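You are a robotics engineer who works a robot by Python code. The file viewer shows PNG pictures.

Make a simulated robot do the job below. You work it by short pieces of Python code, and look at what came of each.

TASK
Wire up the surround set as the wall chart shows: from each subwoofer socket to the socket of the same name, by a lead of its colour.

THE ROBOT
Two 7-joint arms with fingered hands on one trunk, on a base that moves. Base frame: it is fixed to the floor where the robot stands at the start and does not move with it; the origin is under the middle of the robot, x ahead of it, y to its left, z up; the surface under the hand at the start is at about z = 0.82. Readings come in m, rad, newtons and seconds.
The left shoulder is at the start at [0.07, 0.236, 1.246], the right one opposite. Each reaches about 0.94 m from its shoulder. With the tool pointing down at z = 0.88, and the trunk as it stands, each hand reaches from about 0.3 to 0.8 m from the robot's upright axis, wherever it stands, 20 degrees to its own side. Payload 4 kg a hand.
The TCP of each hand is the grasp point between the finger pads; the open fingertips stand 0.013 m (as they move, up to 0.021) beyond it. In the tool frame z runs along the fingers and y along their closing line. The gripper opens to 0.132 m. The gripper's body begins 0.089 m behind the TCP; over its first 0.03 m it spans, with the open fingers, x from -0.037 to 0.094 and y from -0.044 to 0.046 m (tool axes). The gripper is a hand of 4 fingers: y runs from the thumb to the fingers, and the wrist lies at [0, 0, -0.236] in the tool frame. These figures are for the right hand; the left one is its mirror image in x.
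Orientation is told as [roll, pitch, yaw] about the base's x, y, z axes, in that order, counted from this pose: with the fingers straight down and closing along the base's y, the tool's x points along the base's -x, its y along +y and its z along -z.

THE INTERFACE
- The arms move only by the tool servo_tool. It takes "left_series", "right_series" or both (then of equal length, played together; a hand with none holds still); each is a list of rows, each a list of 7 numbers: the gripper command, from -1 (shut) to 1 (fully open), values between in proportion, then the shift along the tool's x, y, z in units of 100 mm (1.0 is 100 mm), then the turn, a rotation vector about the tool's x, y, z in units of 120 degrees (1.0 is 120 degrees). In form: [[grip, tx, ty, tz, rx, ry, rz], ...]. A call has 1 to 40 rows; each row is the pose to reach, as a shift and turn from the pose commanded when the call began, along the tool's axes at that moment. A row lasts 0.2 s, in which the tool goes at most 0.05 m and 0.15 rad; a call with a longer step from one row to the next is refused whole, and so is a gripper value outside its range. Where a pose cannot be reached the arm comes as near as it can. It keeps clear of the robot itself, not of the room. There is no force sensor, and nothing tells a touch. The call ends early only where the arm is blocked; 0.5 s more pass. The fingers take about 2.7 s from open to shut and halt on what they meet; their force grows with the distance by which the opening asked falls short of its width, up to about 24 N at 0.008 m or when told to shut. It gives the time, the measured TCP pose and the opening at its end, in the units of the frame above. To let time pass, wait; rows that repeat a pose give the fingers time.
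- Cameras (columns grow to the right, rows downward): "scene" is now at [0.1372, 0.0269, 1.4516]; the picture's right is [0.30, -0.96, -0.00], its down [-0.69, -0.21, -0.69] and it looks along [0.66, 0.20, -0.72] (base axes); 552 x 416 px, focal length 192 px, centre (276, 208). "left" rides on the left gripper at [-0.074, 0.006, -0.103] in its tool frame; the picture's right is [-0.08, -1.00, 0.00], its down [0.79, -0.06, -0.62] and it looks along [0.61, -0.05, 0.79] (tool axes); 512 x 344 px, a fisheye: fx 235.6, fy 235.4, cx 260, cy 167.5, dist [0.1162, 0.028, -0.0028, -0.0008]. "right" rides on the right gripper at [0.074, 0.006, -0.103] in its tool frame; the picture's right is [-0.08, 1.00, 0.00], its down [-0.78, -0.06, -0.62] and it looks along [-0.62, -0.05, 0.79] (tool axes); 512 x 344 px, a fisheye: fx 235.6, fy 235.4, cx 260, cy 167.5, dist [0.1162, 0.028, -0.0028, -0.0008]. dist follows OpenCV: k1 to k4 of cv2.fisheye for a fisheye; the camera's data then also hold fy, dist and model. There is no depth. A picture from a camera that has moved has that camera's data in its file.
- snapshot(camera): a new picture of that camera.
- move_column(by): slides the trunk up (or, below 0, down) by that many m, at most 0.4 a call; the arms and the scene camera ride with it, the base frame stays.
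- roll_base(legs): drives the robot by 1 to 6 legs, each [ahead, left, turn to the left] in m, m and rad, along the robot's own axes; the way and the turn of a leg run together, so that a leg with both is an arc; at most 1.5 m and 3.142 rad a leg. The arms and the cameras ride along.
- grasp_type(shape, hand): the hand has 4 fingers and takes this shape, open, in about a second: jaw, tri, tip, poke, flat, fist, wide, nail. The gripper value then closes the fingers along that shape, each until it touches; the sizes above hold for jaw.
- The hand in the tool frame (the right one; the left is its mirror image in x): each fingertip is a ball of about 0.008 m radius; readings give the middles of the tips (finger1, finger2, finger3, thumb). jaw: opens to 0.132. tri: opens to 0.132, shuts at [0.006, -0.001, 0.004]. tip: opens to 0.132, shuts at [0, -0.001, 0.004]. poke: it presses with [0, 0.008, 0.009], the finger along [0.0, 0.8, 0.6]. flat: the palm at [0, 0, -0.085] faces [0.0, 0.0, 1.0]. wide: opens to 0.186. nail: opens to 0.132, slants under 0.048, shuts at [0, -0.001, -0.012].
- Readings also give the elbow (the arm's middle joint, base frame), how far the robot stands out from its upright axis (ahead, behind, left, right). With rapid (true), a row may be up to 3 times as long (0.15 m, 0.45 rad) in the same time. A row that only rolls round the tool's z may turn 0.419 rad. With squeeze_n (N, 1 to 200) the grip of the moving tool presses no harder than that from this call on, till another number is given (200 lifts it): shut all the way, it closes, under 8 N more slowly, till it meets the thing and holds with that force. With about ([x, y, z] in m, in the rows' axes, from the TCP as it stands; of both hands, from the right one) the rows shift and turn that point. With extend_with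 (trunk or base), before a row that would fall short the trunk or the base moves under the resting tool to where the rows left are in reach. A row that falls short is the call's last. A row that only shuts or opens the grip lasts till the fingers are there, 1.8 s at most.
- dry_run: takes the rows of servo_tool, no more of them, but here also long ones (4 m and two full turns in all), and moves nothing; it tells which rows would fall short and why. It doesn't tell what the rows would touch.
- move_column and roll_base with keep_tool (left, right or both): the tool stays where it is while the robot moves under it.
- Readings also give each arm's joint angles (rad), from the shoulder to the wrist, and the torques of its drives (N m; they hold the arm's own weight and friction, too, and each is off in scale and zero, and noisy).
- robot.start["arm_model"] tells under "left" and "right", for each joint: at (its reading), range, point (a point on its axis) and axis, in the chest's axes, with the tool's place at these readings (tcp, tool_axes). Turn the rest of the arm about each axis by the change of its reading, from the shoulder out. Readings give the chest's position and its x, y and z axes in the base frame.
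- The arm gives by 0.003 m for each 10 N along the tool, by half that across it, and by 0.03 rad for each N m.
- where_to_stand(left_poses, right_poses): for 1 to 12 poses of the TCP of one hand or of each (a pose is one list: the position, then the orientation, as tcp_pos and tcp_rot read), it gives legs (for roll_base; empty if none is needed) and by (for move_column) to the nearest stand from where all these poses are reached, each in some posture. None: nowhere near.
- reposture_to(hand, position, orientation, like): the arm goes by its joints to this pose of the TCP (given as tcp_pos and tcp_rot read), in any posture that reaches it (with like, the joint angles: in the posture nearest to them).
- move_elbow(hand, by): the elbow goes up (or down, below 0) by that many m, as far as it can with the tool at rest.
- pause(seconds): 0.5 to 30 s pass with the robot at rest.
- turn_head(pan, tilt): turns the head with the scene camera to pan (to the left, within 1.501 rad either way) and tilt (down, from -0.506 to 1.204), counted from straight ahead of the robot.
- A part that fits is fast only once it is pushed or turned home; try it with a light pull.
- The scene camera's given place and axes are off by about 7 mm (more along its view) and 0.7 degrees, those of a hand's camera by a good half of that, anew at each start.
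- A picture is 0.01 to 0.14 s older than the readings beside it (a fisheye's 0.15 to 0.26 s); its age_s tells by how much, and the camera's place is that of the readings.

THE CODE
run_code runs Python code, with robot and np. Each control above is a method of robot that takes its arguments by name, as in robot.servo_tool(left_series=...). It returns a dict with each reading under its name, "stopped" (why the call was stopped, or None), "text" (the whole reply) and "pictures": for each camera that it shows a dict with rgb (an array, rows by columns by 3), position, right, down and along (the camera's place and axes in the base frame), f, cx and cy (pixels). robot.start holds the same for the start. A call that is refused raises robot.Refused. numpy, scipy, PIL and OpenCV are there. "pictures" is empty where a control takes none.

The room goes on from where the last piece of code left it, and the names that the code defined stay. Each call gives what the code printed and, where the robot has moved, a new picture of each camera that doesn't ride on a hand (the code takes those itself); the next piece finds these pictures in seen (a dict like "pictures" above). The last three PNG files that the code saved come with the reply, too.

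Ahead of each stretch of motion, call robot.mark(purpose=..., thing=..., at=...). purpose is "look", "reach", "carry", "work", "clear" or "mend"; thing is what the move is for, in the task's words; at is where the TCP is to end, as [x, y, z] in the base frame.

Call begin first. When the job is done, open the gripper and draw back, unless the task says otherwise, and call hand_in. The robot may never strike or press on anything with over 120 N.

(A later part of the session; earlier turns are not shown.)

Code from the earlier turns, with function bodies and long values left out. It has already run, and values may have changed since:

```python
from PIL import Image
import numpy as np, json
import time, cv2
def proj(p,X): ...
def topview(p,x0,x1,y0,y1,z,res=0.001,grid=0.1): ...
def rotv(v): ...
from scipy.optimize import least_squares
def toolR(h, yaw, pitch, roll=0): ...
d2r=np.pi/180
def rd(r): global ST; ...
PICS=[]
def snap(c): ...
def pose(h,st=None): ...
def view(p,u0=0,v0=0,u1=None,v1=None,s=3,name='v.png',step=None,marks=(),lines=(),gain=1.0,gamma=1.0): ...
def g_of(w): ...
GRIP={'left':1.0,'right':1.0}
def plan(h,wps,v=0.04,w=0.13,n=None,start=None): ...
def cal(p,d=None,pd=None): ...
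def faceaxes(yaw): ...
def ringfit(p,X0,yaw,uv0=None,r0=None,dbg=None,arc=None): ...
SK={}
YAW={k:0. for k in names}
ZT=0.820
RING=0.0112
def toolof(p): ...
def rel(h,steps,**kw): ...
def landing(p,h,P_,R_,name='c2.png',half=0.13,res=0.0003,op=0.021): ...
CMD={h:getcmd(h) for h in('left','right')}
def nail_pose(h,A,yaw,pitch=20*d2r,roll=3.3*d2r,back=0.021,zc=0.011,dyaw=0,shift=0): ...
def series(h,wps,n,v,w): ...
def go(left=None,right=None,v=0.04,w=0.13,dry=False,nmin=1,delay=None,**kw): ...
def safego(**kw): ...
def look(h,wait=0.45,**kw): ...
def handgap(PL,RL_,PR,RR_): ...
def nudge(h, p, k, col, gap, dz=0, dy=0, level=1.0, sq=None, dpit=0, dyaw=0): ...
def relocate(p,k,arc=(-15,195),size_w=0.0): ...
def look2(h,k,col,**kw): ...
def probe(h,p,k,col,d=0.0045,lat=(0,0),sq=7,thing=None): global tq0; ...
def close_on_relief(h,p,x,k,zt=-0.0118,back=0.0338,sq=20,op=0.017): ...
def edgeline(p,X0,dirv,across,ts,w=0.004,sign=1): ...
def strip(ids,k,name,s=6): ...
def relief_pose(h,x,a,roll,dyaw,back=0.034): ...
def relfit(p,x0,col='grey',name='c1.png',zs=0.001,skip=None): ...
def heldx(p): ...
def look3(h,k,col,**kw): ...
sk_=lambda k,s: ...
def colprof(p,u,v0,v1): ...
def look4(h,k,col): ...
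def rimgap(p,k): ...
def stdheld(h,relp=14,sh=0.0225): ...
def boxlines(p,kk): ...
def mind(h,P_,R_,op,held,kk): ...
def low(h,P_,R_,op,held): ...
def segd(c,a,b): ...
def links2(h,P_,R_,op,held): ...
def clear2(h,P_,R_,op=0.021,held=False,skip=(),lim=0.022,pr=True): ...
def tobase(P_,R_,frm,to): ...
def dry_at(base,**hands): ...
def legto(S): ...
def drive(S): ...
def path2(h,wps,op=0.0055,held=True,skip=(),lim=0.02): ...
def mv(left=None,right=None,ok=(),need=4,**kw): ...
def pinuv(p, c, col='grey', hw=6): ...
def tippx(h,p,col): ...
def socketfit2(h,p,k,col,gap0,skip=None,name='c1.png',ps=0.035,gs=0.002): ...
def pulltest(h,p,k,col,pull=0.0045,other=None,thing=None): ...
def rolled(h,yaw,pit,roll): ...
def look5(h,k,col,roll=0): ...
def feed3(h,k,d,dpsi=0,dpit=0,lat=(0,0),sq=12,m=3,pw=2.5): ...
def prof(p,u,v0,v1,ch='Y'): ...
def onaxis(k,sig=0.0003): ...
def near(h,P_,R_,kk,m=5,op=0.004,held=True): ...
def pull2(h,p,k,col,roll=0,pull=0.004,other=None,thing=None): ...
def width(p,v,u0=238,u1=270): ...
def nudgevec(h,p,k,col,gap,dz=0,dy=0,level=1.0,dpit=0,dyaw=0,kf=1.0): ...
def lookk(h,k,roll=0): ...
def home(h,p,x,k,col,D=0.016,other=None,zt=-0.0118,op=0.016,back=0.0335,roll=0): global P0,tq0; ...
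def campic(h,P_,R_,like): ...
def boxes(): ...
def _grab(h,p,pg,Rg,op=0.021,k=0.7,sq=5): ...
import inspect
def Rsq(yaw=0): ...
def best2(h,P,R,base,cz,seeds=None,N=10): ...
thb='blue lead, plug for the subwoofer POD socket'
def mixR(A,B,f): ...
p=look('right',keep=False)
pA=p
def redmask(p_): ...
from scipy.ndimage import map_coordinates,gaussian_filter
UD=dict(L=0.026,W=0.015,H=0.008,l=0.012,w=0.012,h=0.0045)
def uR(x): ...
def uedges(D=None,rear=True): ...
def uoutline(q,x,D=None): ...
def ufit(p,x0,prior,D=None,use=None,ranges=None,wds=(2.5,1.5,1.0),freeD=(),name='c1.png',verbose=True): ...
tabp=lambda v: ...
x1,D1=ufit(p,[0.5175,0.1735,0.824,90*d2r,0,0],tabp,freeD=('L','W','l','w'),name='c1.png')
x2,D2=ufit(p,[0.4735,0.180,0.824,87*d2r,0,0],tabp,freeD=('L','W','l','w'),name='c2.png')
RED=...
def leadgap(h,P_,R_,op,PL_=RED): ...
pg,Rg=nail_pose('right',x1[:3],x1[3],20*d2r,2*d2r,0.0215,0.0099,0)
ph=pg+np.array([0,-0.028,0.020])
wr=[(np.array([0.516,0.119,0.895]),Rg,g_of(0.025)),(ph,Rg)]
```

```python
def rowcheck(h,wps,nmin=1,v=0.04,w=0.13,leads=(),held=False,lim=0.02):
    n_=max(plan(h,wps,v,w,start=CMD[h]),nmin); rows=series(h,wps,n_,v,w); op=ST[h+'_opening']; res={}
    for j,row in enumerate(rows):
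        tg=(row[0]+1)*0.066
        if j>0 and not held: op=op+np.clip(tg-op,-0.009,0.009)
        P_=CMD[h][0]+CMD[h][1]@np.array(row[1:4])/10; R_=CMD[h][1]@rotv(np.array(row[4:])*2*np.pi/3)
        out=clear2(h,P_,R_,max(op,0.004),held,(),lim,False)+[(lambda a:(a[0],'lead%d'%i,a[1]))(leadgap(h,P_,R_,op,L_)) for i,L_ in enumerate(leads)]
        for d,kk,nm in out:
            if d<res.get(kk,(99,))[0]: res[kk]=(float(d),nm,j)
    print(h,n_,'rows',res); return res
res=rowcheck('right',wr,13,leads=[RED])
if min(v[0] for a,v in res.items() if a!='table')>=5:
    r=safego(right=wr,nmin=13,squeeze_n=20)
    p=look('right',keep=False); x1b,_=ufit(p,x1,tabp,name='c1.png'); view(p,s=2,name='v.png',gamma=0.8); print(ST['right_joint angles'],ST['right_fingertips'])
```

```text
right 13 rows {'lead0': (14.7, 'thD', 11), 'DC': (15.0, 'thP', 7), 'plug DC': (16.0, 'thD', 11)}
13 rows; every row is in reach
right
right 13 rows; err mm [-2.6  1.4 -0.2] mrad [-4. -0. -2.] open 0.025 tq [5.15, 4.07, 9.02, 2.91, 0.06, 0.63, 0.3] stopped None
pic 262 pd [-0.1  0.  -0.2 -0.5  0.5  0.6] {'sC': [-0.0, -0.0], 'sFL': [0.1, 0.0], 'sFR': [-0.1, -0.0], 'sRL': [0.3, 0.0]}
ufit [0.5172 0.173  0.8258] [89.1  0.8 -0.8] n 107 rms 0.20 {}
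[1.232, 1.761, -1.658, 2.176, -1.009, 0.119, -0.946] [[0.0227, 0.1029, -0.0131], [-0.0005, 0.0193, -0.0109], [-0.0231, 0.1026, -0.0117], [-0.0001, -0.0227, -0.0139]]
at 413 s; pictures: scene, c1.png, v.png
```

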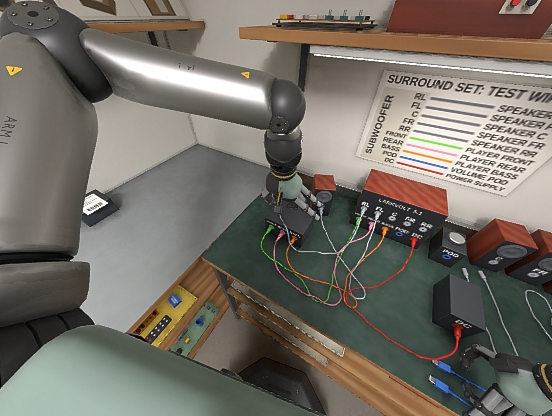

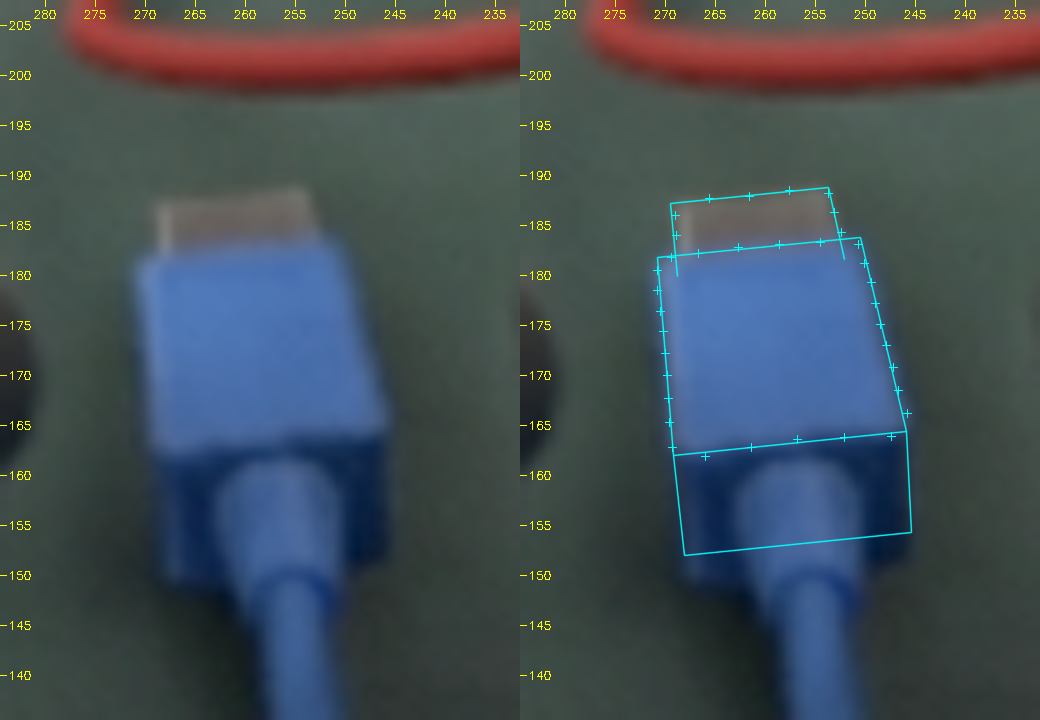

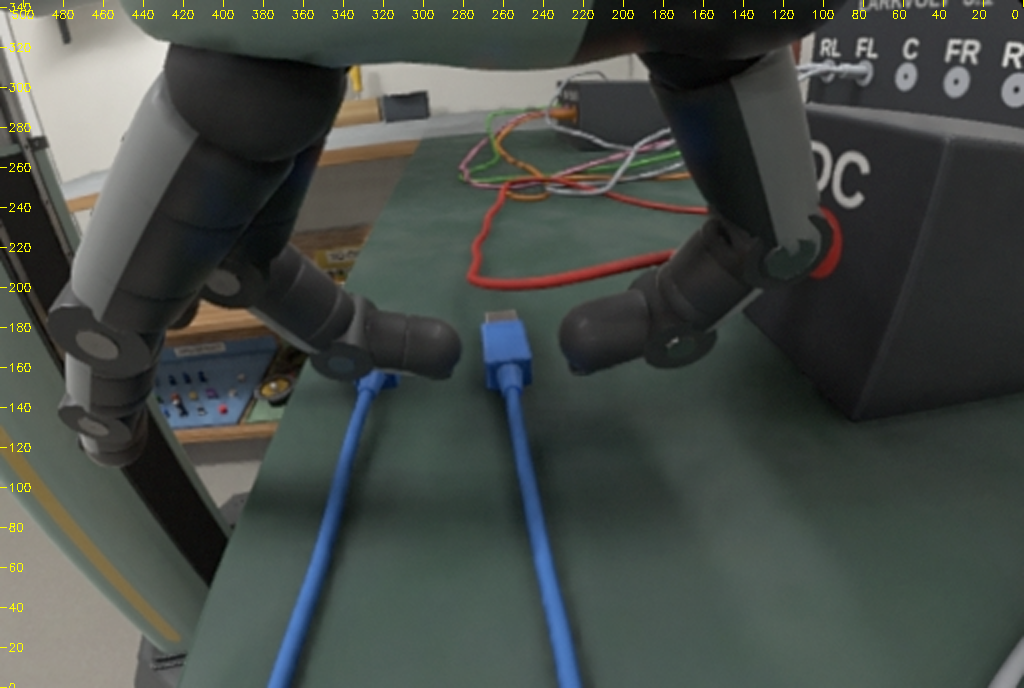

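```python
UD.update(H=0.010,h=0.005)
tabp=lambda v:np.array([(v[2]-ZT-0.005)/0.0003,v[4]/0.02,v[5]/0.01])
xa,Da=ufit(pA,x1,tabp,freeD=('L','W','l','w'),name=None); x1b,Db=ufit(p,x1b,tabp,freeD=('L','W','l','w'),name='c1.png')
x2,_=ufit(pA,x2,tabp,name=None)
pg,Rg=nail_pose('right',x1b[:3],x1b[3],20*d2r,2*d2r,0.0215,0.0099,0)
off=toolof(p)[0]-CMD['right'][0]; print('off',(off*1000).round(1)); off[2]=0; t=pg-0.6*off
wps=[(t+np.array([0,-0.004,0.006]),Rg,g_of(0.025)),(t,Rg)]
rows=series('right',wps,5,0.02,0.13); rows+=[rows[-1]]+[[-1.0]+rows[-1][1:]]*3
r=rd(robot.servo_tool(right_series=rows,squeeze_n=5)); CMD['right']=(t,Rg); GRIP['right']=-1.0
print('err',((pose('right')[0]-pg)*1000).round(1),'open',r['right_opening'],r['stopped'],r['right_fingertips'])
p=look('right',keep=False); view(p,s=2,name='v.png',gamma=0.8); view(p,225,135,290,220,10,'c2.png',gamma=0.75)
```

```text
ufit [0.5177 0.1721 0.825 ] [89.  -0.2 -0.3] n 107 rms 0.19 {'L': np.float64(25.8), 'W': np.float64(15.0), 'l': np.float64(11.9), 'w': np.float64(12.5)}
ufit [0.5172 0.1724 0.825 ] [88.9 -2.3 -1. ] n 119 rms 0.25 {'L': np.float64(28.4), 'W': np.float64(14.9), 'l': np.float64(14.6), 'w': np.float64(12.6)}
ufit [0.4739 0.1792 0.8248] [85.9  0.7 -0.6] n 107 rms 0.16 {}
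off [-2.7  1.7 -0.1]
err [2.4 0.3 0.6] open 0.0115 None [[0.023, 0.0926, -0.0043], [-0.0001, 0.0116, -0.0114], [-0.0229, 0.0928, -0.0043], [0.0002, -0.016, -0.0125]]
pic 263 pd [-0.2  0.2 -0.1 -0.   0.1  0.2] {'DC': [0.0, -0.0]}
at 416 s; pictures: scene, c1.png, v.png, c2.png
```

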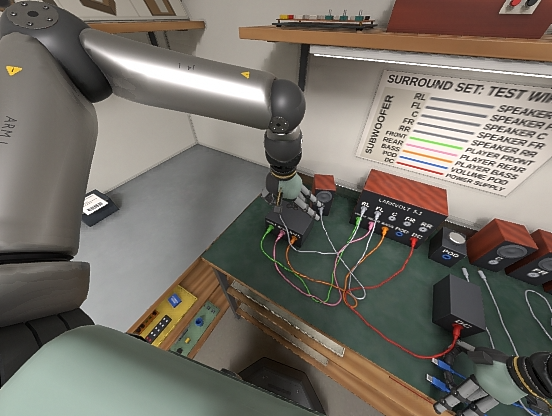

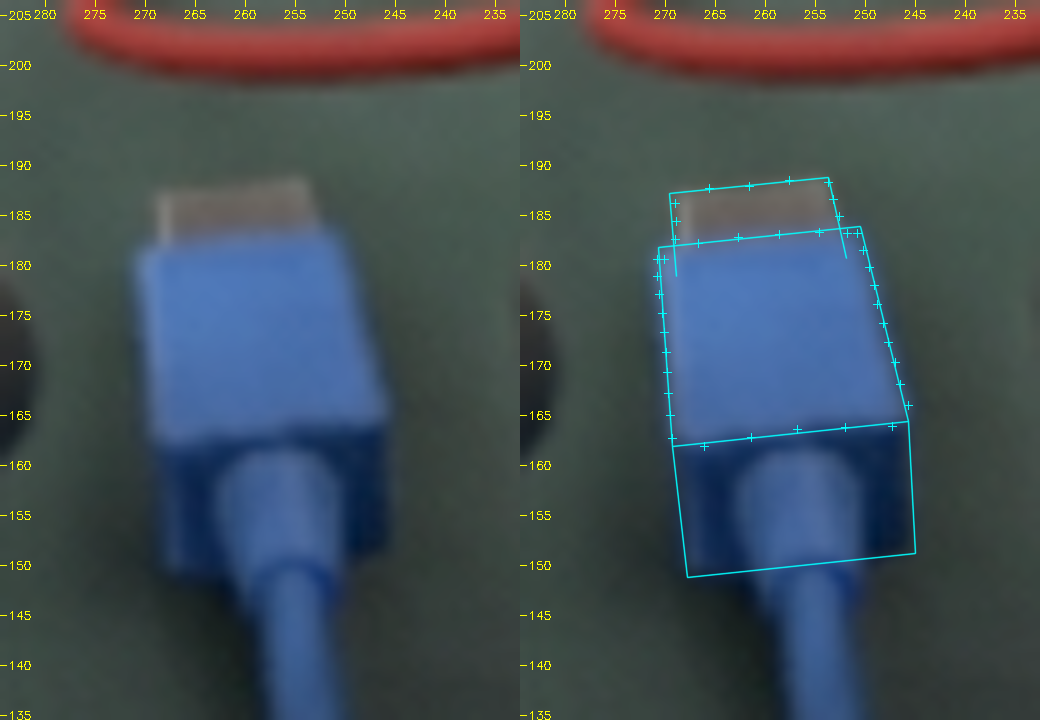

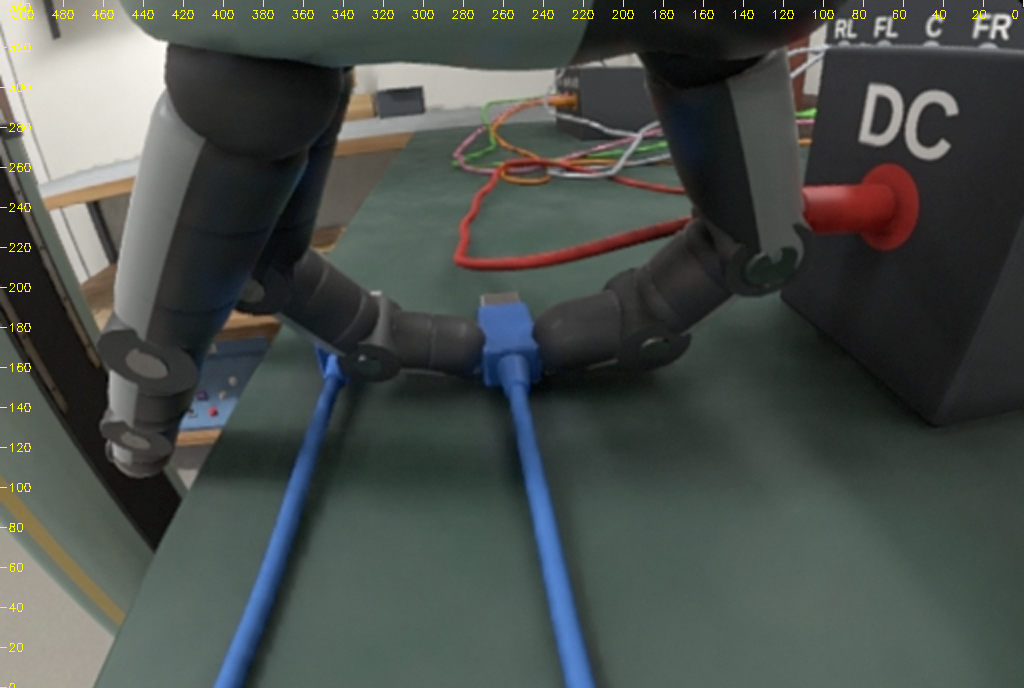

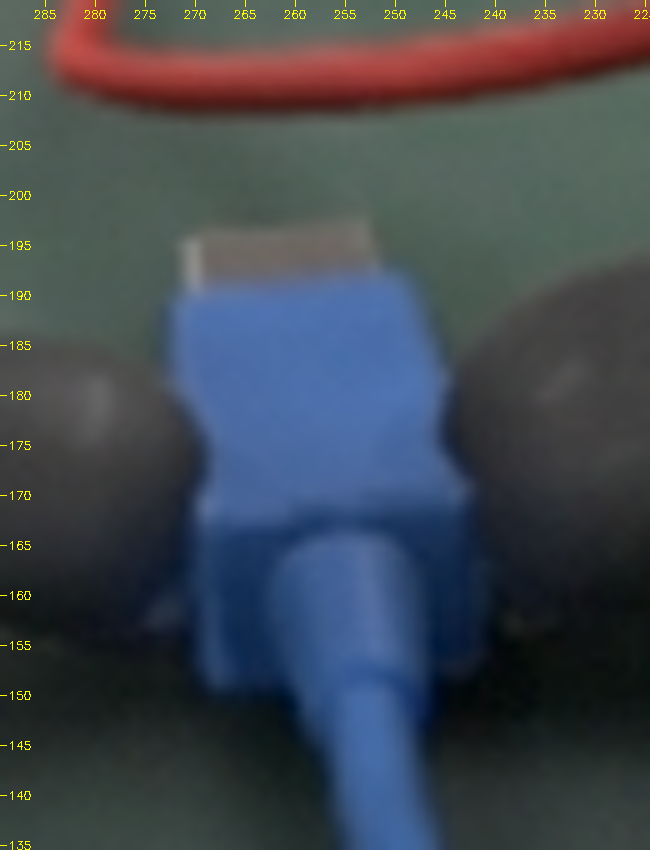

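```python
UD.update(l=0.012)
xg,_=ufit(p,x1b+np.array([0.001,0,0,0,0,0]),lambda v:np.r_[(v[2]-ZT-0.005)/0.0007,v[4]/0.03,v[5]/0.03],ranges={'bl':(0.55,1),'br':(0.55,1),'bb':(0.1,0.9)},name='c1.png')
def totool(p,x):
    P_,R_=toolof(p); return (R_.T@(x[:3]-P_),R_.T@uR(x))
def eul(Rm):
    d=Rm[:,0]; yaw=np.arctan2(d[1],d[0]); pit=np.arcsin(d[2]); M=(rotv([0,0,yaw])@rotv([0,-pit,0])).T@Rm; return np.array([yaw,pit,np.arctan2(M[2,1],M[1,1])])
def fromtool(p,H):
    P_,R_=toolof(p); return np.r_[P_+R_@H[0],eul(R_@H[1])]
def showH(H,h='right'):
    e=eul(toolR(h,0,0)@H[1]); print('held: shoulder',(H[0]*1000).round(1),'rel yaw %.1f pitch %.1f roll %.1f'%tuple(e/d2r))
HU=totool(p,xg); showH(HU)
robot.mark(purpose='carry',thing=thb,at=[float(a) for a in SK['sPOD']-np.array([0.04,0,0.005])])
rel('right',[(-1,(0,-0.002,0.004)),(-1,(0,-0.010,0.009)),(-1,(0,-0.024,0.016)),(-1,(0,-0.036,0.030)),(-1,(0,-0.040,0.048))],squeeze_n=5)
def uheld(p,H,name='c2.png',sp=0.0007,sa=0.05,**kw):
    x0=fromtool(p,H); P_,R_=toolof(p); g0=np.array([0,0,-0.0117]); gl=H[1].T@(g0-H[0])
    def pri(v):
        g=v[:3]+uR(v)@gl; return np.r_[(R_.T@(g-P_)-g0)/np.array([sp*1.5,0.0015,sp]),(v[3:6]-x0[3:])/np.array([sa,sa*2,sa])]
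    x,_=ufit(p,x0,pri,ranges={'bl':(0.55,1),'br':(0.55,1),'bb':(0.1,0.9)},name=name,**kw); H2=totool(p,x); showH(H2,p['cam']); return H2
p=look('right',keep=False); HU1=uheld(p,HU); view(p,s=2,name='v.png',gamma=0.8)
```

```text
ufit [0.5192 0.1761 0.8244] [89.7  2.4 -0.5] n 74 rms 0.31 {}
held: shoulder [-20.7  -1.    2.5] rel yaw 1.2 pitch -17.7 roll -2.0
right 5 rows; err mm [-2.   3.2  0.4] mrad [-2. -3. -2.] open 0.011 tq [4.38, 3.31, 8.92, 1.91, -0.03, 0.71, 0.26] stopped None
pic 264 pd [-0.4  0.2 -1.2 -1.7  2.2  1.6] {'sC': [0.1, 0.0], 'sFL': [0.1, -0.0], 'sFR': [0.0, -0.0], 'sFRONT': [0.1, -0.1], 'sRL': [0.2, -0.0], 'sRR': [-0.1, -0.1]}
ufit [0.5168 0.1374 0.8707] [89.3  3.6 -2. ] n 73 rms 0.28 {}
held: shoulder [-20.7  -0.9   2.2] rel yaw 0.5 pitch -16.2 roll -3.8
at 418 s; pictures: scene, c1.png, c2.png, v.png
```

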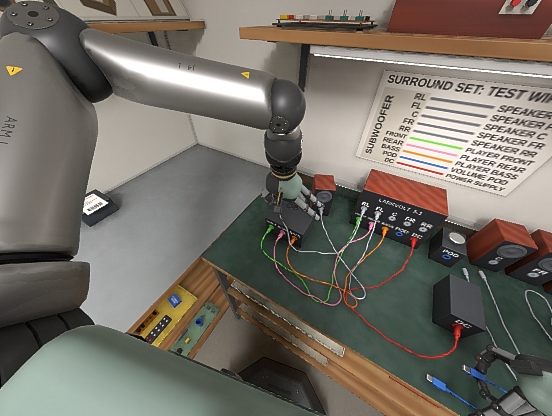

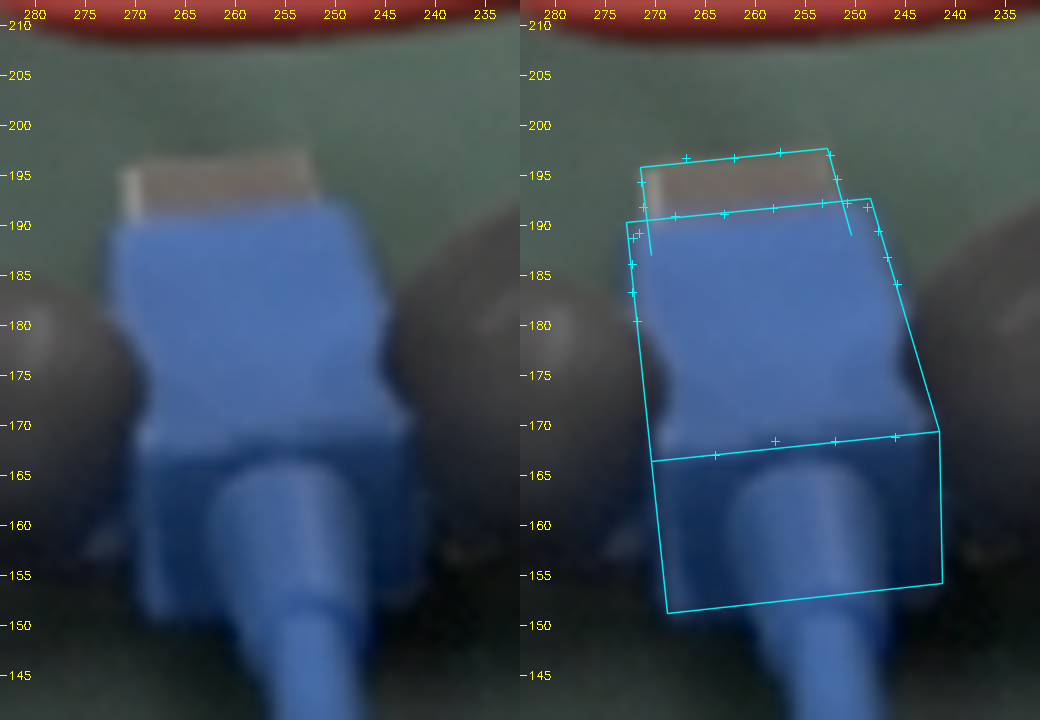

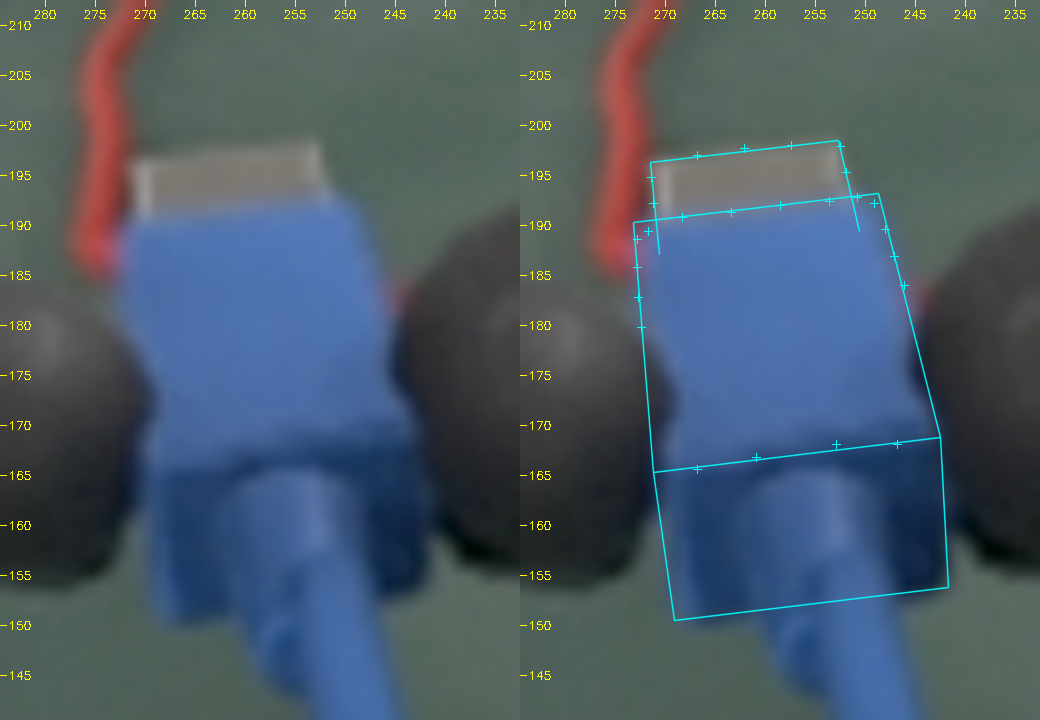

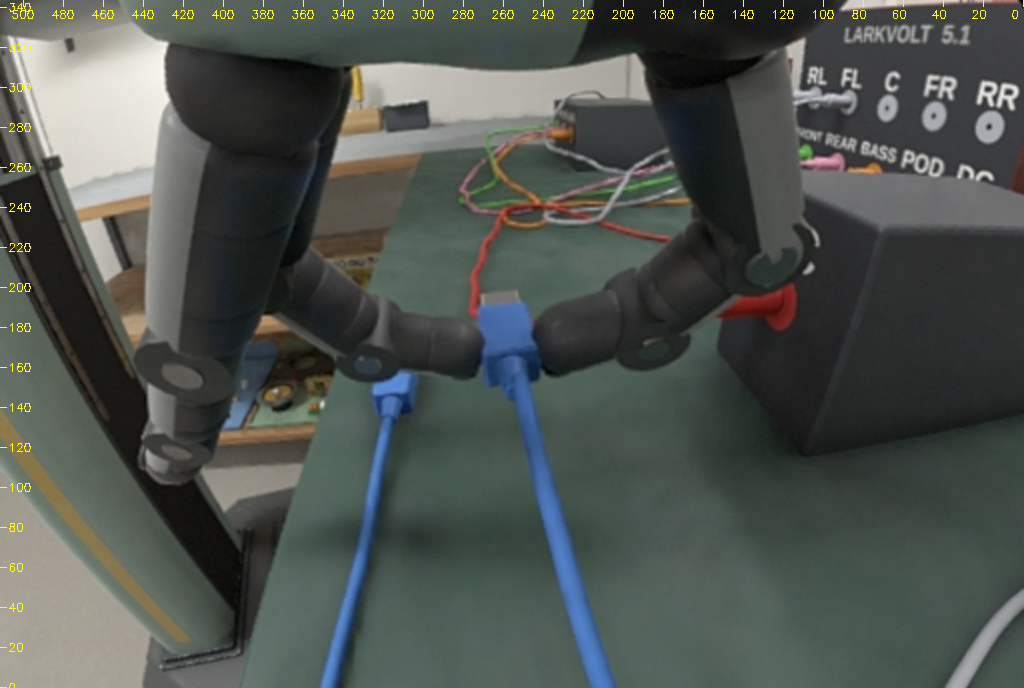

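```python
def upose(k,gap,H,dyaw=0,dpit=0,droll=0,dy=0,dz=0):
    Rp=uR(np.array([0,0,0,YAW[k]+dyaw,dpit,droll])); n,e1,e2=faceaxes(YAW[k]); A=SK[k]-n*gap+e1*dy+e2*dz-Rp[:,0]*UD['l']; R_=Rp@H[1].T; return A-R_@H[0],R_
k='sPOD'; n,e1,e2=faceaxes(YAW[k]); print(SK[k],YAW[k]/d2r)
Pp,Rp=upose(k,0.012,HU1,dz=0.002); print(Pp.round(4))
for g in(0.012,0,-0.004,-0.007):
    for dyw in(0,4): print(g,dyw,end=' '); clear2('right',*upose(k,g,HU1,dyaw=dyw*d2r),0.011,True,lim=0.012)
P0_,R0_=CMD['right']
wr=[(np.array([0.522,0.165,0.925]),mixR(R0_,Rp,0.15)),(np.array([0.57,0.245,0.935]),mixR(R0_,Rp,0.55)),(np.array([0.68,0.285,0.925]),mixR(R0_,Rp,0.95)),(Pp+np.array([-0.04,-0.012,0.024]),Rp),(Pp,Rp)]
rowcheck('right',wr,leads=[RED],held=True,v=0.032); r=go(right=wr,dry=True,v=0.032)
ps=snap('scene'); view(ps,330,170,470,330,6,'v.png',gamma=0.8,marks=proj(cal(ps),np.array([w_[0] for w_ in wr])))
```

```text
[0.87249422 0.31223613 0.86419174] 0.2
[0.828  0.3134 0.8626]
0.012 0 clear plug sREAR f3 1 | plug sDC thD 9
0.012 4 clear plug sREAR f3 3 | plug sDC thD 7
0 0 clear plug sREAR f1 -1 | sBASS f3 3 | plug sDC thD 9
0 4 clear plug sREAR f3 2 | plug sDC thD 7 | sBASS f3 9
-0.004 0 clear plug sREAR f1 -3 | sBASS f3 -1 | plug sDC thD 9
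-0.004 4 clear plug sREAR f3 2 | sBASS f3 5 | plug sDC thD 6
-0.007 0 clear sBASS f3 -4 | plug sREAR f1 -3 | plug sDC thD 8 | plug sBASS f2D 11
-0.007 4 clear plug sREAR f3 2 | sBASS f3 2 | plug sDC thD 5
right 19 rows {'lead0': (34.8, 'th', 0), 'plug sREAR': (3.0, 'f3', 18), 'plug sDC': (10.0, 'thD', 18), 'plug sBASS': (14.0, 'f2D', 18), 'sBASS': (15.0, 'f3', 18)}
19 rows; every row is in reach
right
at 418 s; pictures: scene, v.png
```

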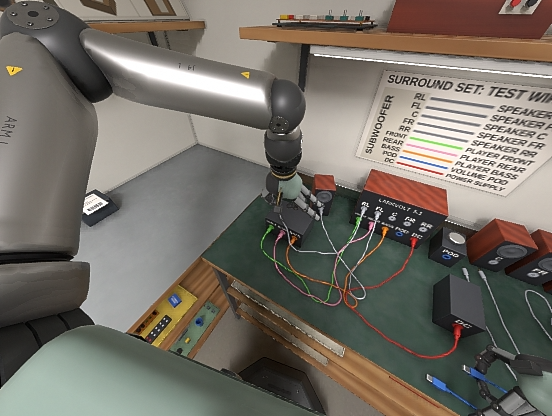

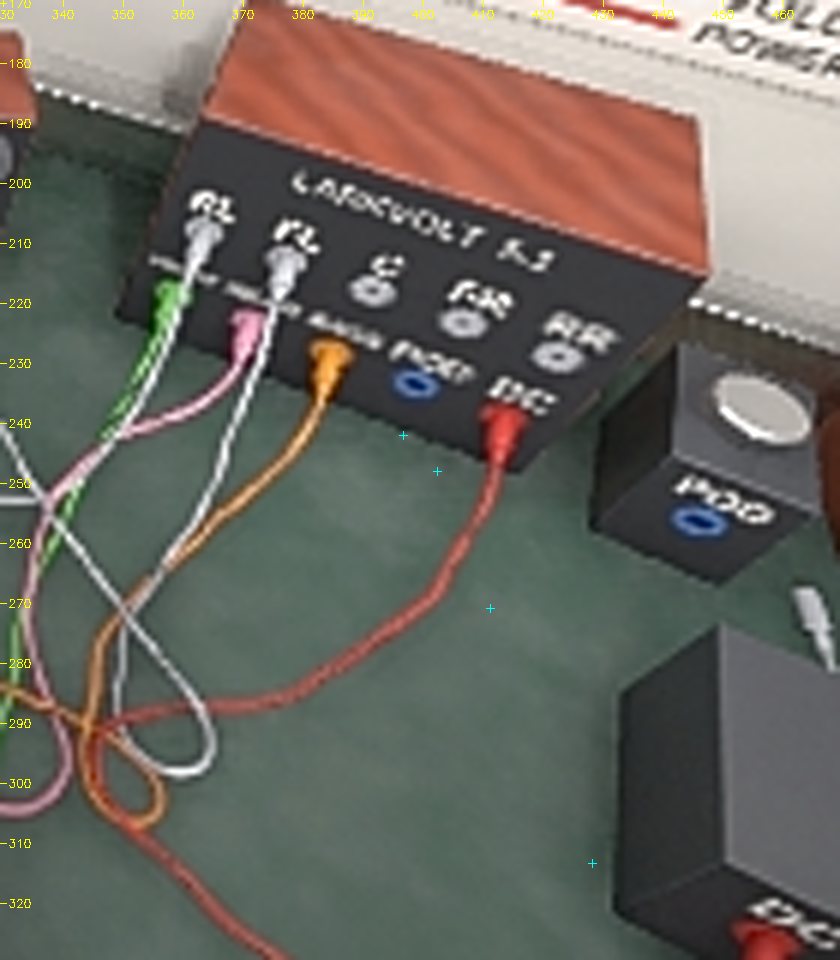

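```python
Pp,Rp=upose(k,0.012,HU1,dz=0.002,dyaw=2.5*d2r,dy=-0.001)
wr=[(np.array([0.522,0.165,0.925]),mixR(R0_,Rp,0.15)),(np.array([0.57,0.245,0.935]),mixR(R0_,Rp,0.55)),(np.array([0.68,0.283,0.925]),mixR(R0_,Rp,0.95)),(Pp+np.array([-0.035,-0.012,0.022]),Rp),(Pp,Rp)]
r=safego(right=wr,v=0.032,squeeze_n=10); tq0=ST['right_joint torques']
p=look('right',keep=False); HU2=uheld(p,HU1); view(p,s=2,name='v.png',gamma=0.75); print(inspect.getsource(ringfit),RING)
```

```text
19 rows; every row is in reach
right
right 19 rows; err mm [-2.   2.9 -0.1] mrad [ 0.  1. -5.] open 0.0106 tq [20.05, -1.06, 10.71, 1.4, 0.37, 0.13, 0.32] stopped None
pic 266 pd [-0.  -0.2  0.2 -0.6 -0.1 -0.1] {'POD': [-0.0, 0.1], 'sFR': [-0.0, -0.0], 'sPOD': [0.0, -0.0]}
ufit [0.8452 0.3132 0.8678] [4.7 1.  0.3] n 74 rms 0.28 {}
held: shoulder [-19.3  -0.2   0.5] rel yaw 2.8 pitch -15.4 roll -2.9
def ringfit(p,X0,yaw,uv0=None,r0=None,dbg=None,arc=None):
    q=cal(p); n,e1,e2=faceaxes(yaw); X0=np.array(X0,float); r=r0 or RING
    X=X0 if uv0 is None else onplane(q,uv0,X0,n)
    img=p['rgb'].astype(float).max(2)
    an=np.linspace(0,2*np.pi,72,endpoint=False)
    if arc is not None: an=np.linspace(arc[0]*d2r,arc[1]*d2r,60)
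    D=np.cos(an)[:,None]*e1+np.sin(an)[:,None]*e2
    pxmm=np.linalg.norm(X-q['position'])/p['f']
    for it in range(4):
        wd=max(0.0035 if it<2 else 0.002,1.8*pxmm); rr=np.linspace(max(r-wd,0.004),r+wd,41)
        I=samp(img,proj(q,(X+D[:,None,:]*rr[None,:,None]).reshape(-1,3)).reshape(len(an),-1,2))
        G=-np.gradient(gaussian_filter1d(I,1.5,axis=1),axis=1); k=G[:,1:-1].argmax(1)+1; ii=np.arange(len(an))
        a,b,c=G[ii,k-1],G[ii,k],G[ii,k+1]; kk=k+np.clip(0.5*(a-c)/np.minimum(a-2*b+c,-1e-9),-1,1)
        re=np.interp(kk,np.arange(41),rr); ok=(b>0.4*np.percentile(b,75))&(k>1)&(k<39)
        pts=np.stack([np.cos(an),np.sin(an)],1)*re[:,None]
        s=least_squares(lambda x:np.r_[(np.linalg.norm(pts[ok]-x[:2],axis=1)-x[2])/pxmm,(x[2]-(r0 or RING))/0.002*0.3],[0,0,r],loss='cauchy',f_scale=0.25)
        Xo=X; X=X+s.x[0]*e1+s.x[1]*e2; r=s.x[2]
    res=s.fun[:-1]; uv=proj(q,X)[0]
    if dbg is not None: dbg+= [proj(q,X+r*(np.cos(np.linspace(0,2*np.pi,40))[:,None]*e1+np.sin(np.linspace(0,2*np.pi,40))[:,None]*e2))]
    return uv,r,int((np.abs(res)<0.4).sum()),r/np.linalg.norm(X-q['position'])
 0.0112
at 423 s; pictures: scene, c2.png, v.png
```

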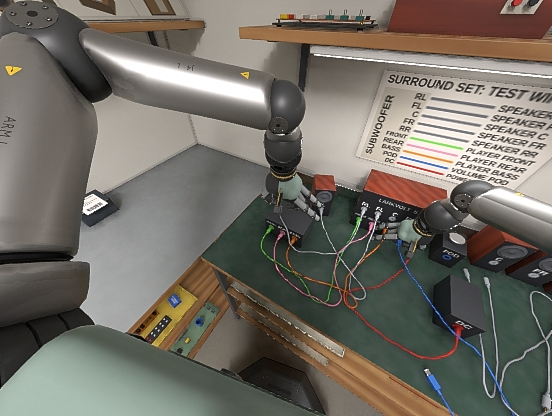

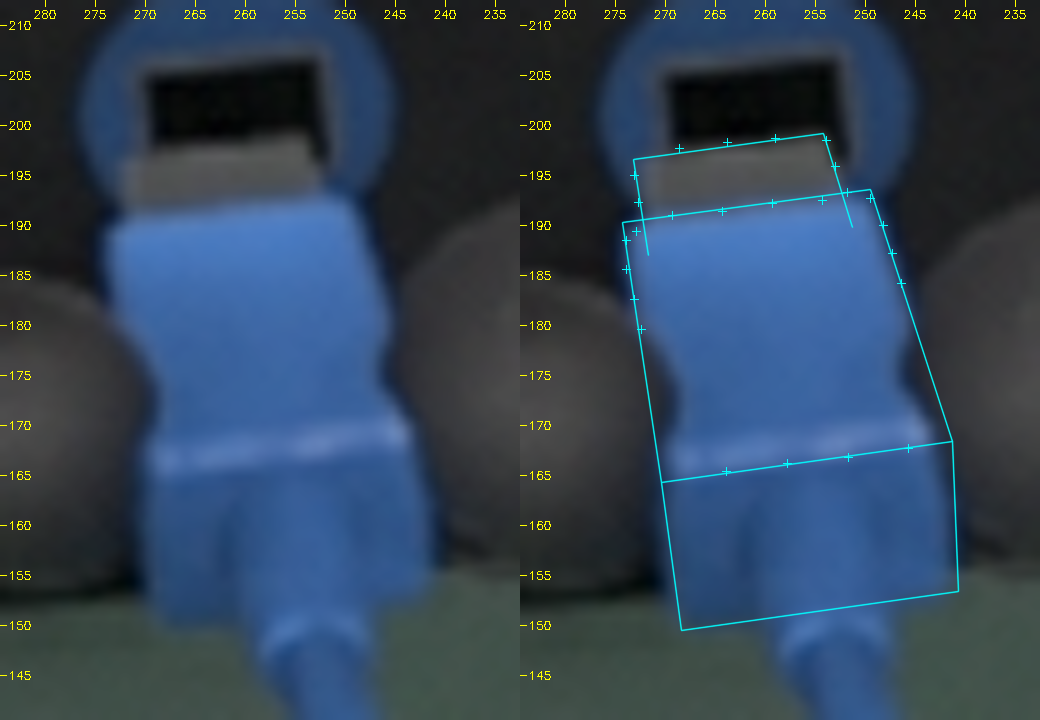

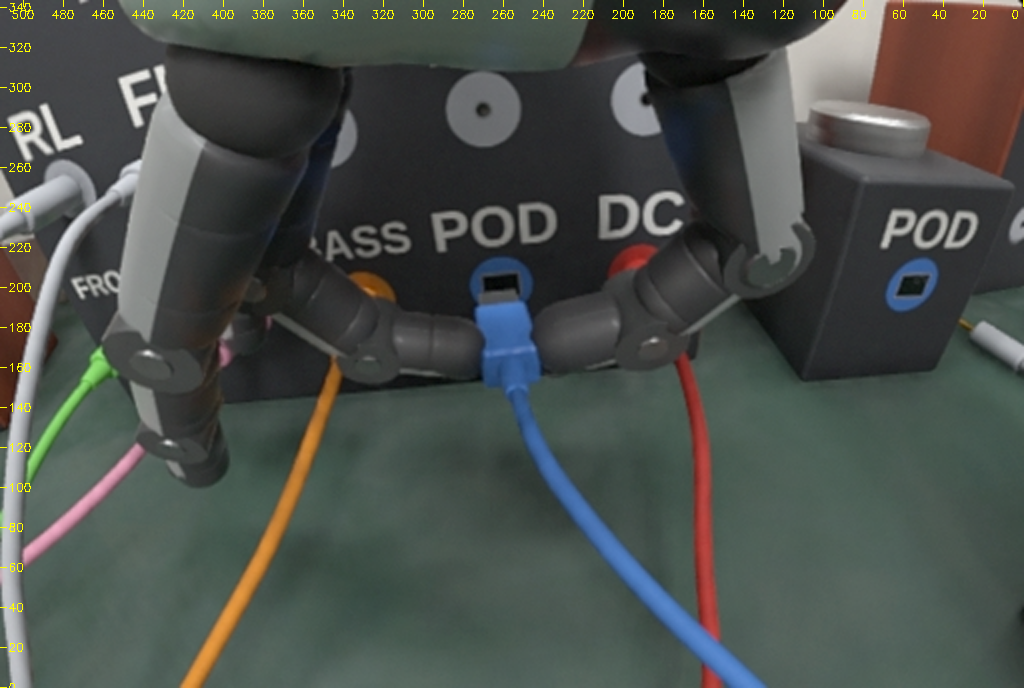

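```python
q=cal(p); n,e1,e2=faceaxes(YAW[k])
def faceview(p,k,half=0.016,res=0.00005,gamma=0.6):
    n,e1,e2=faceaxes(YAW[k]); a=np.arange(half,-half,-res); B,A=np.meshgrid(a,a,indexing='ij'); X=SK[k]+A.ravel()[:,None]*e1+B.ravel()[:,None]*e2
    uv=proj(cal(p),X).reshape(len(a),len(a),2).astype(np.float32); im=cv2.remap(p['rgb'],uv[...,0],uv[...,1],cv2.INTER_CUBIC); im=np.clip(255*(im/255.)**gamma,0,255).astype(np.uint8).copy()
    for t in np.arange(-0.014,0.0141,0.002):
        c=int((half-t)/res); cv2.line(im,(c,0),(c,8),(255,255,0),1); cv2.line(im,(0,c),(8,c),(255,255,0),1); cv2.putText(im,'%d'%round(t*1000),(c-6,20),0,0.4,(255,255,0),1); cv2.putText(im,'%d'%round(t*1000),(10,c+4),0,0.4,(255,255,0),1)
    return im
Image.fromarray(np.concatenate([faceview(p,'sPOD'),faceview(p,'POD')],1)).save('c1.png')
ps=snap('scene'); view(ps,370,200,552,416,4,'v.png',gamma=0.8)
```

```text
at 425 s; pictures: c1.png, v.png
```

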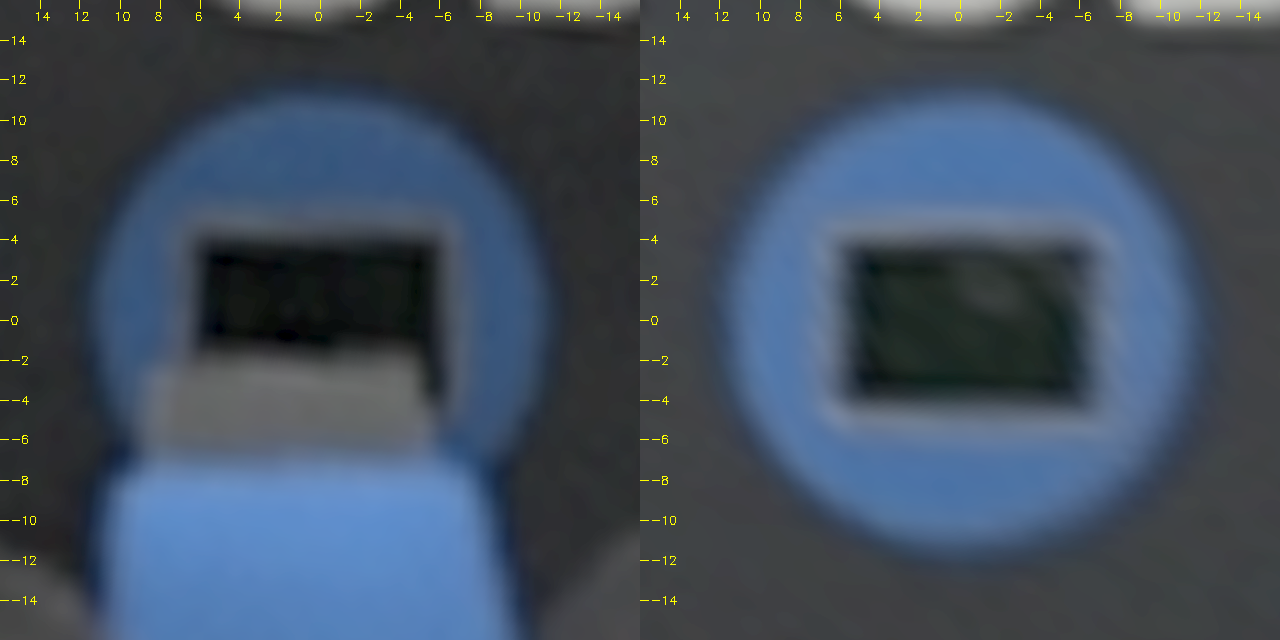

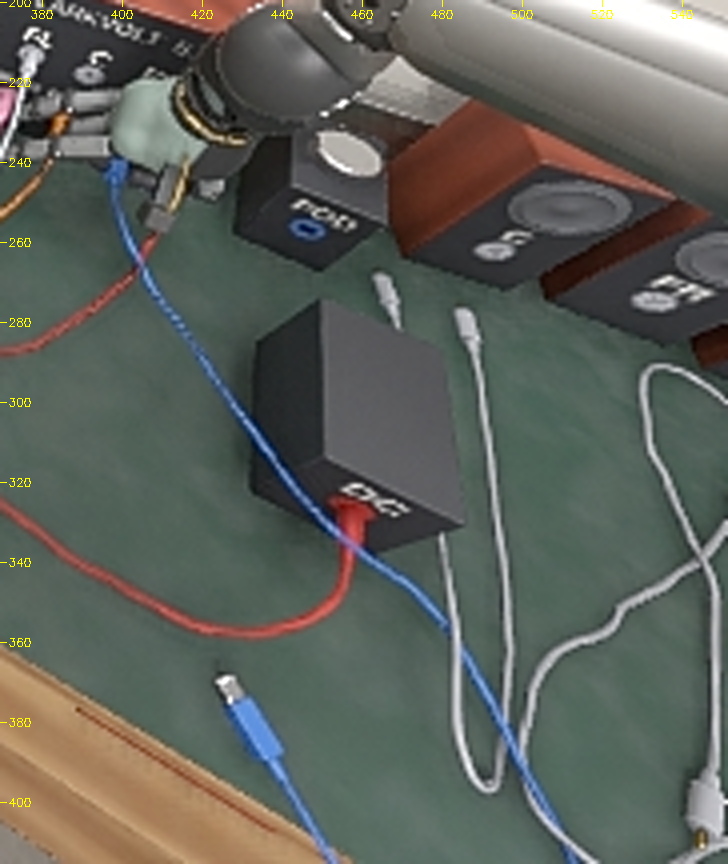

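```python
pB=[a for a in (PICS.values() if isinstance(PICS,dict) else PICS) if a['id']==262]
print(len(pB),type(PICS))
for hh in(0.007,0.008):
    D=dict(UD,h=hh,l=0.0105)
    ufit(pA,xa,tabp,D=D,freeD=('l','w'),name=None); ufit(pA,x2,tabp,D=D,freeD=('l','w'),name=None)
    if pB: ufit(pB[0],x1b,tabp,D=D,freeD=('l','w'),name=None)
ps=snap('scene'); im=topview(cal(ps),0.40,0.70,-0.15,0.30,ZT+0.005,0.0005,0.05); Image.fromarray(im).save('v.png')
view(pA,275,60,312,115,16,'c1.png',step=5,gamma=0.7)
```

```text
1 <class 'list'>
ufit [0.5177 0.1721 0.825 ] [89.  -0.9 -0.2] n 105 rms 0.19 {'l': np.float64(11.2), 'w': np.float64(12.4)}
ufit [0.474  0.1788 0.8248] [85.7 -0.3 -1.2] n 107 rms 0.14 {'l': np.float64(11.3), 'w': np.float64(12.5)}
ufit [0.5171 0.1725 0.8251] [89.2  0.8 -0.7] n 105 rms 0.19 {'l': np.float64(11.1), 'w': np.float64(12.2)}
ufit [0.5177 0.1721 0.825 ] [89.  -0.9 -0.1] n 105 rms 0.19 {'l': np.float64(10.8), 'w': np.float64(12.4)}
ufit [0.4741 0.1788 0.8249] [85.5 -0.3 -1.3] n 105 rms 0.14 {'l': np.float64(10.9), 'w': np.float64(12.5)}
ufit [0.5171 0.1724 0.8251] [89.2  0.8 -0.6] n 103 rms 0.18 {'l': np.float64(10.1), 'w': np.float64(12.0)}
at 425 s; pictures: v.png, c1.png
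```

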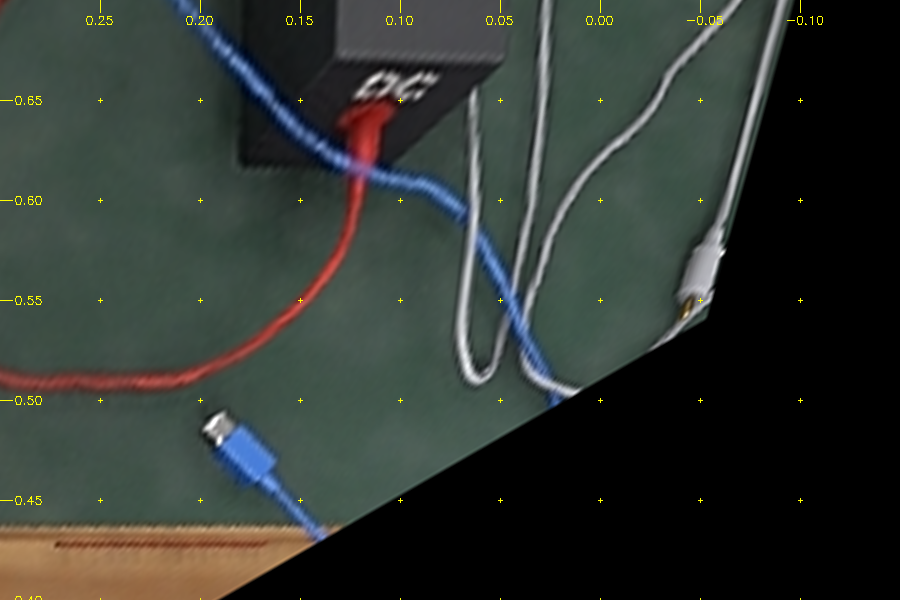

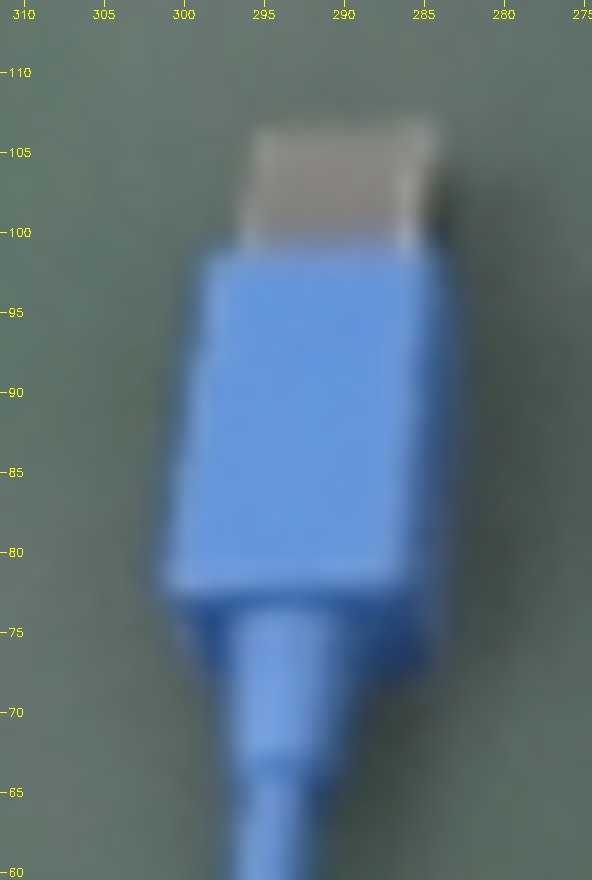

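```python
UD.update(H=0.011,h=0.008,l=0.011,w=0.0121,L=0.026,W=0.015)
tabp=lambda v:np.array([(v[2]-ZT-0.0055)/0.0003,v[4]/0.02,v[5]/0.01])
getp=lambda i:[a for a in PICS if a['id']==i][0]
ufit(pA,xa,tabp,name=None); xB,_=ufit(getp(262),x1b,tabp,name=None)
xg,_=ufit(getp(263),xg,lambda v:np.r_[(v[2]-ZT-0.0055)/0.0007,v[4]/0.03,v[5]/0.03],ranges={'bl':(0.55,1),'br':(0.55,1),'bb':(0.1,0.9)},name=None)
HU=totool(getp(263),xg); showH(HU)
HU1=uheld(getp(264),HU,name=None,sp=0.0004)
HU2=uheld(p,HU1,sp=0.0004,use=('bl','br','bf','sl','sr','sf'))
def ureport(p,k,H):
    x=fromtool(p,H); n,e1,e2=faceaxes(YAW[k]); e=(x[:3]+uR(x)[:,0]*UD['l']-SK[k])*1000
    print('tip - socket mm: depth %.1f left %.1f up %.1f | yaw %.1f pitch %.1f roll %.1f'%(e@n,e@e1,e@e2,(x[3]-YAW[k])/d2r,x[4]/d2r,x[5]/d2r)); return x
relocate(p,k,arc=(-25,205)); ureport(p,k,HU2)
```

```text
ufit [0.5176 0.1714 0.8254] [89.  -0.9 -0.2] n 105 rms 0.21 {}
ufit [0.5171 0.1719 0.8249] [89.2  0.7 -0.6] n 105 rms 0.19 {}
ufit [0.5191 0.1752 0.8241] [89.9  1.5 -0.2] n 72 rms 0.27 {}
held: shoulder [-19.7  -0.9   2.4] rel yaw 1.4 pitch -18.5 roll -1.7
ufit [0.5167 0.1365 0.8704] [89.4  2.6 -1.9] n 72 rms 0.27 {}
held: shoulder [-19.8  -0.9   2.1] rel yaw 0.6 pitch -17.3 roll -3.7
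ufit [0.8448 0.3133 0.8673] [4.9 0.6 0.8] n 61 rms 0.23 {}
held: shoulder [-18.8  -0.2   0.8] rel yaw 3.0 pitch -15.8 roll -2.3
pic 266 ring [260.7 200.7] n 60 others ['POD', 'sFR'] pd [-0.1 -0.2  0.2 -0.6 -0.1 -0.1] dist 169.5 by size 170.2
tip - socket mm: depth -16.8 left 2.0 up 3.2 | yaw 4.7 pitch 0.6 roll 0.8
at 425 s; pictures: c2.png
```

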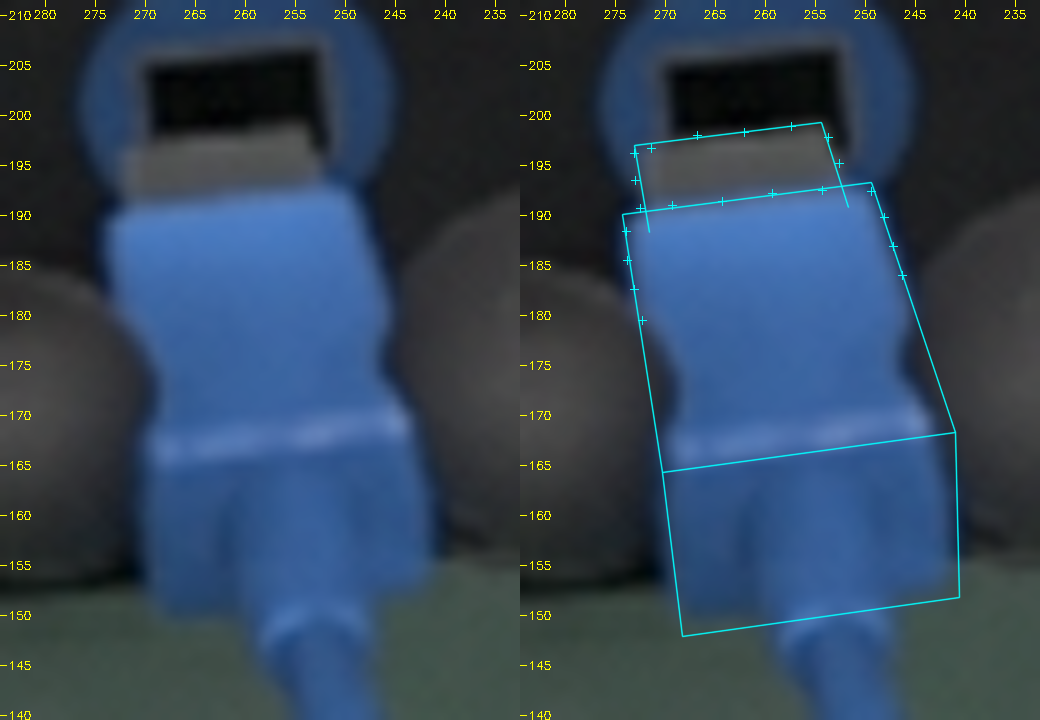

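```python
UD.update(H=0.0106)
xg,_=ufit(getp(263),xg,lambda v:np.r_[(v[2]-ZT-0.0053)/0.0001,v[4]/0.01,v[5]/0.03],ranges={'bl':(0.55,1),'br':(0.55,1),'bb':(0.1,0.9)},name=None)
HU=totool(getp(263),xg); showH(HU); print(toolof(getp(263))[0],ST['right_fingertips'])
HU2=uheld(p,HU,sp=0.00015,use=('bl','br','bf','sl','sr','sf')); ureport(p,k,HU2)
```

```text
ufit [0.519  0.1733 0.8251] [89.9  0.8  0.3] n 72 rms 0.30 {}
held: shoulder [-18.3  -0.7   0.9] rel yaw 1.4 pitch -19.2 roll -1.1
[0.51763968 0.15580096 0.81969341] [[0.0234, 0.0822, 0.002], [-0.0006, 0.0132, -0.0107], [-0.0232, 0.0827, 0.0019], [0.0002, -0.016, -0.0125]]
ufit [0.8442 0.3133 0.8678] [ 4.8 -0.7  1.1] n 61 rms 0.23 {}
held: shoulder [-18.4  -0.1   0.2] rel yaw 2.8 pitch -17.1 roll -2.1
tip - socket mm: depth -17.3 left 2.0 up 3.4 | yaw 4.6 pitch -0.7 roll 1.1
at 425 s; pictures: c2.png
```

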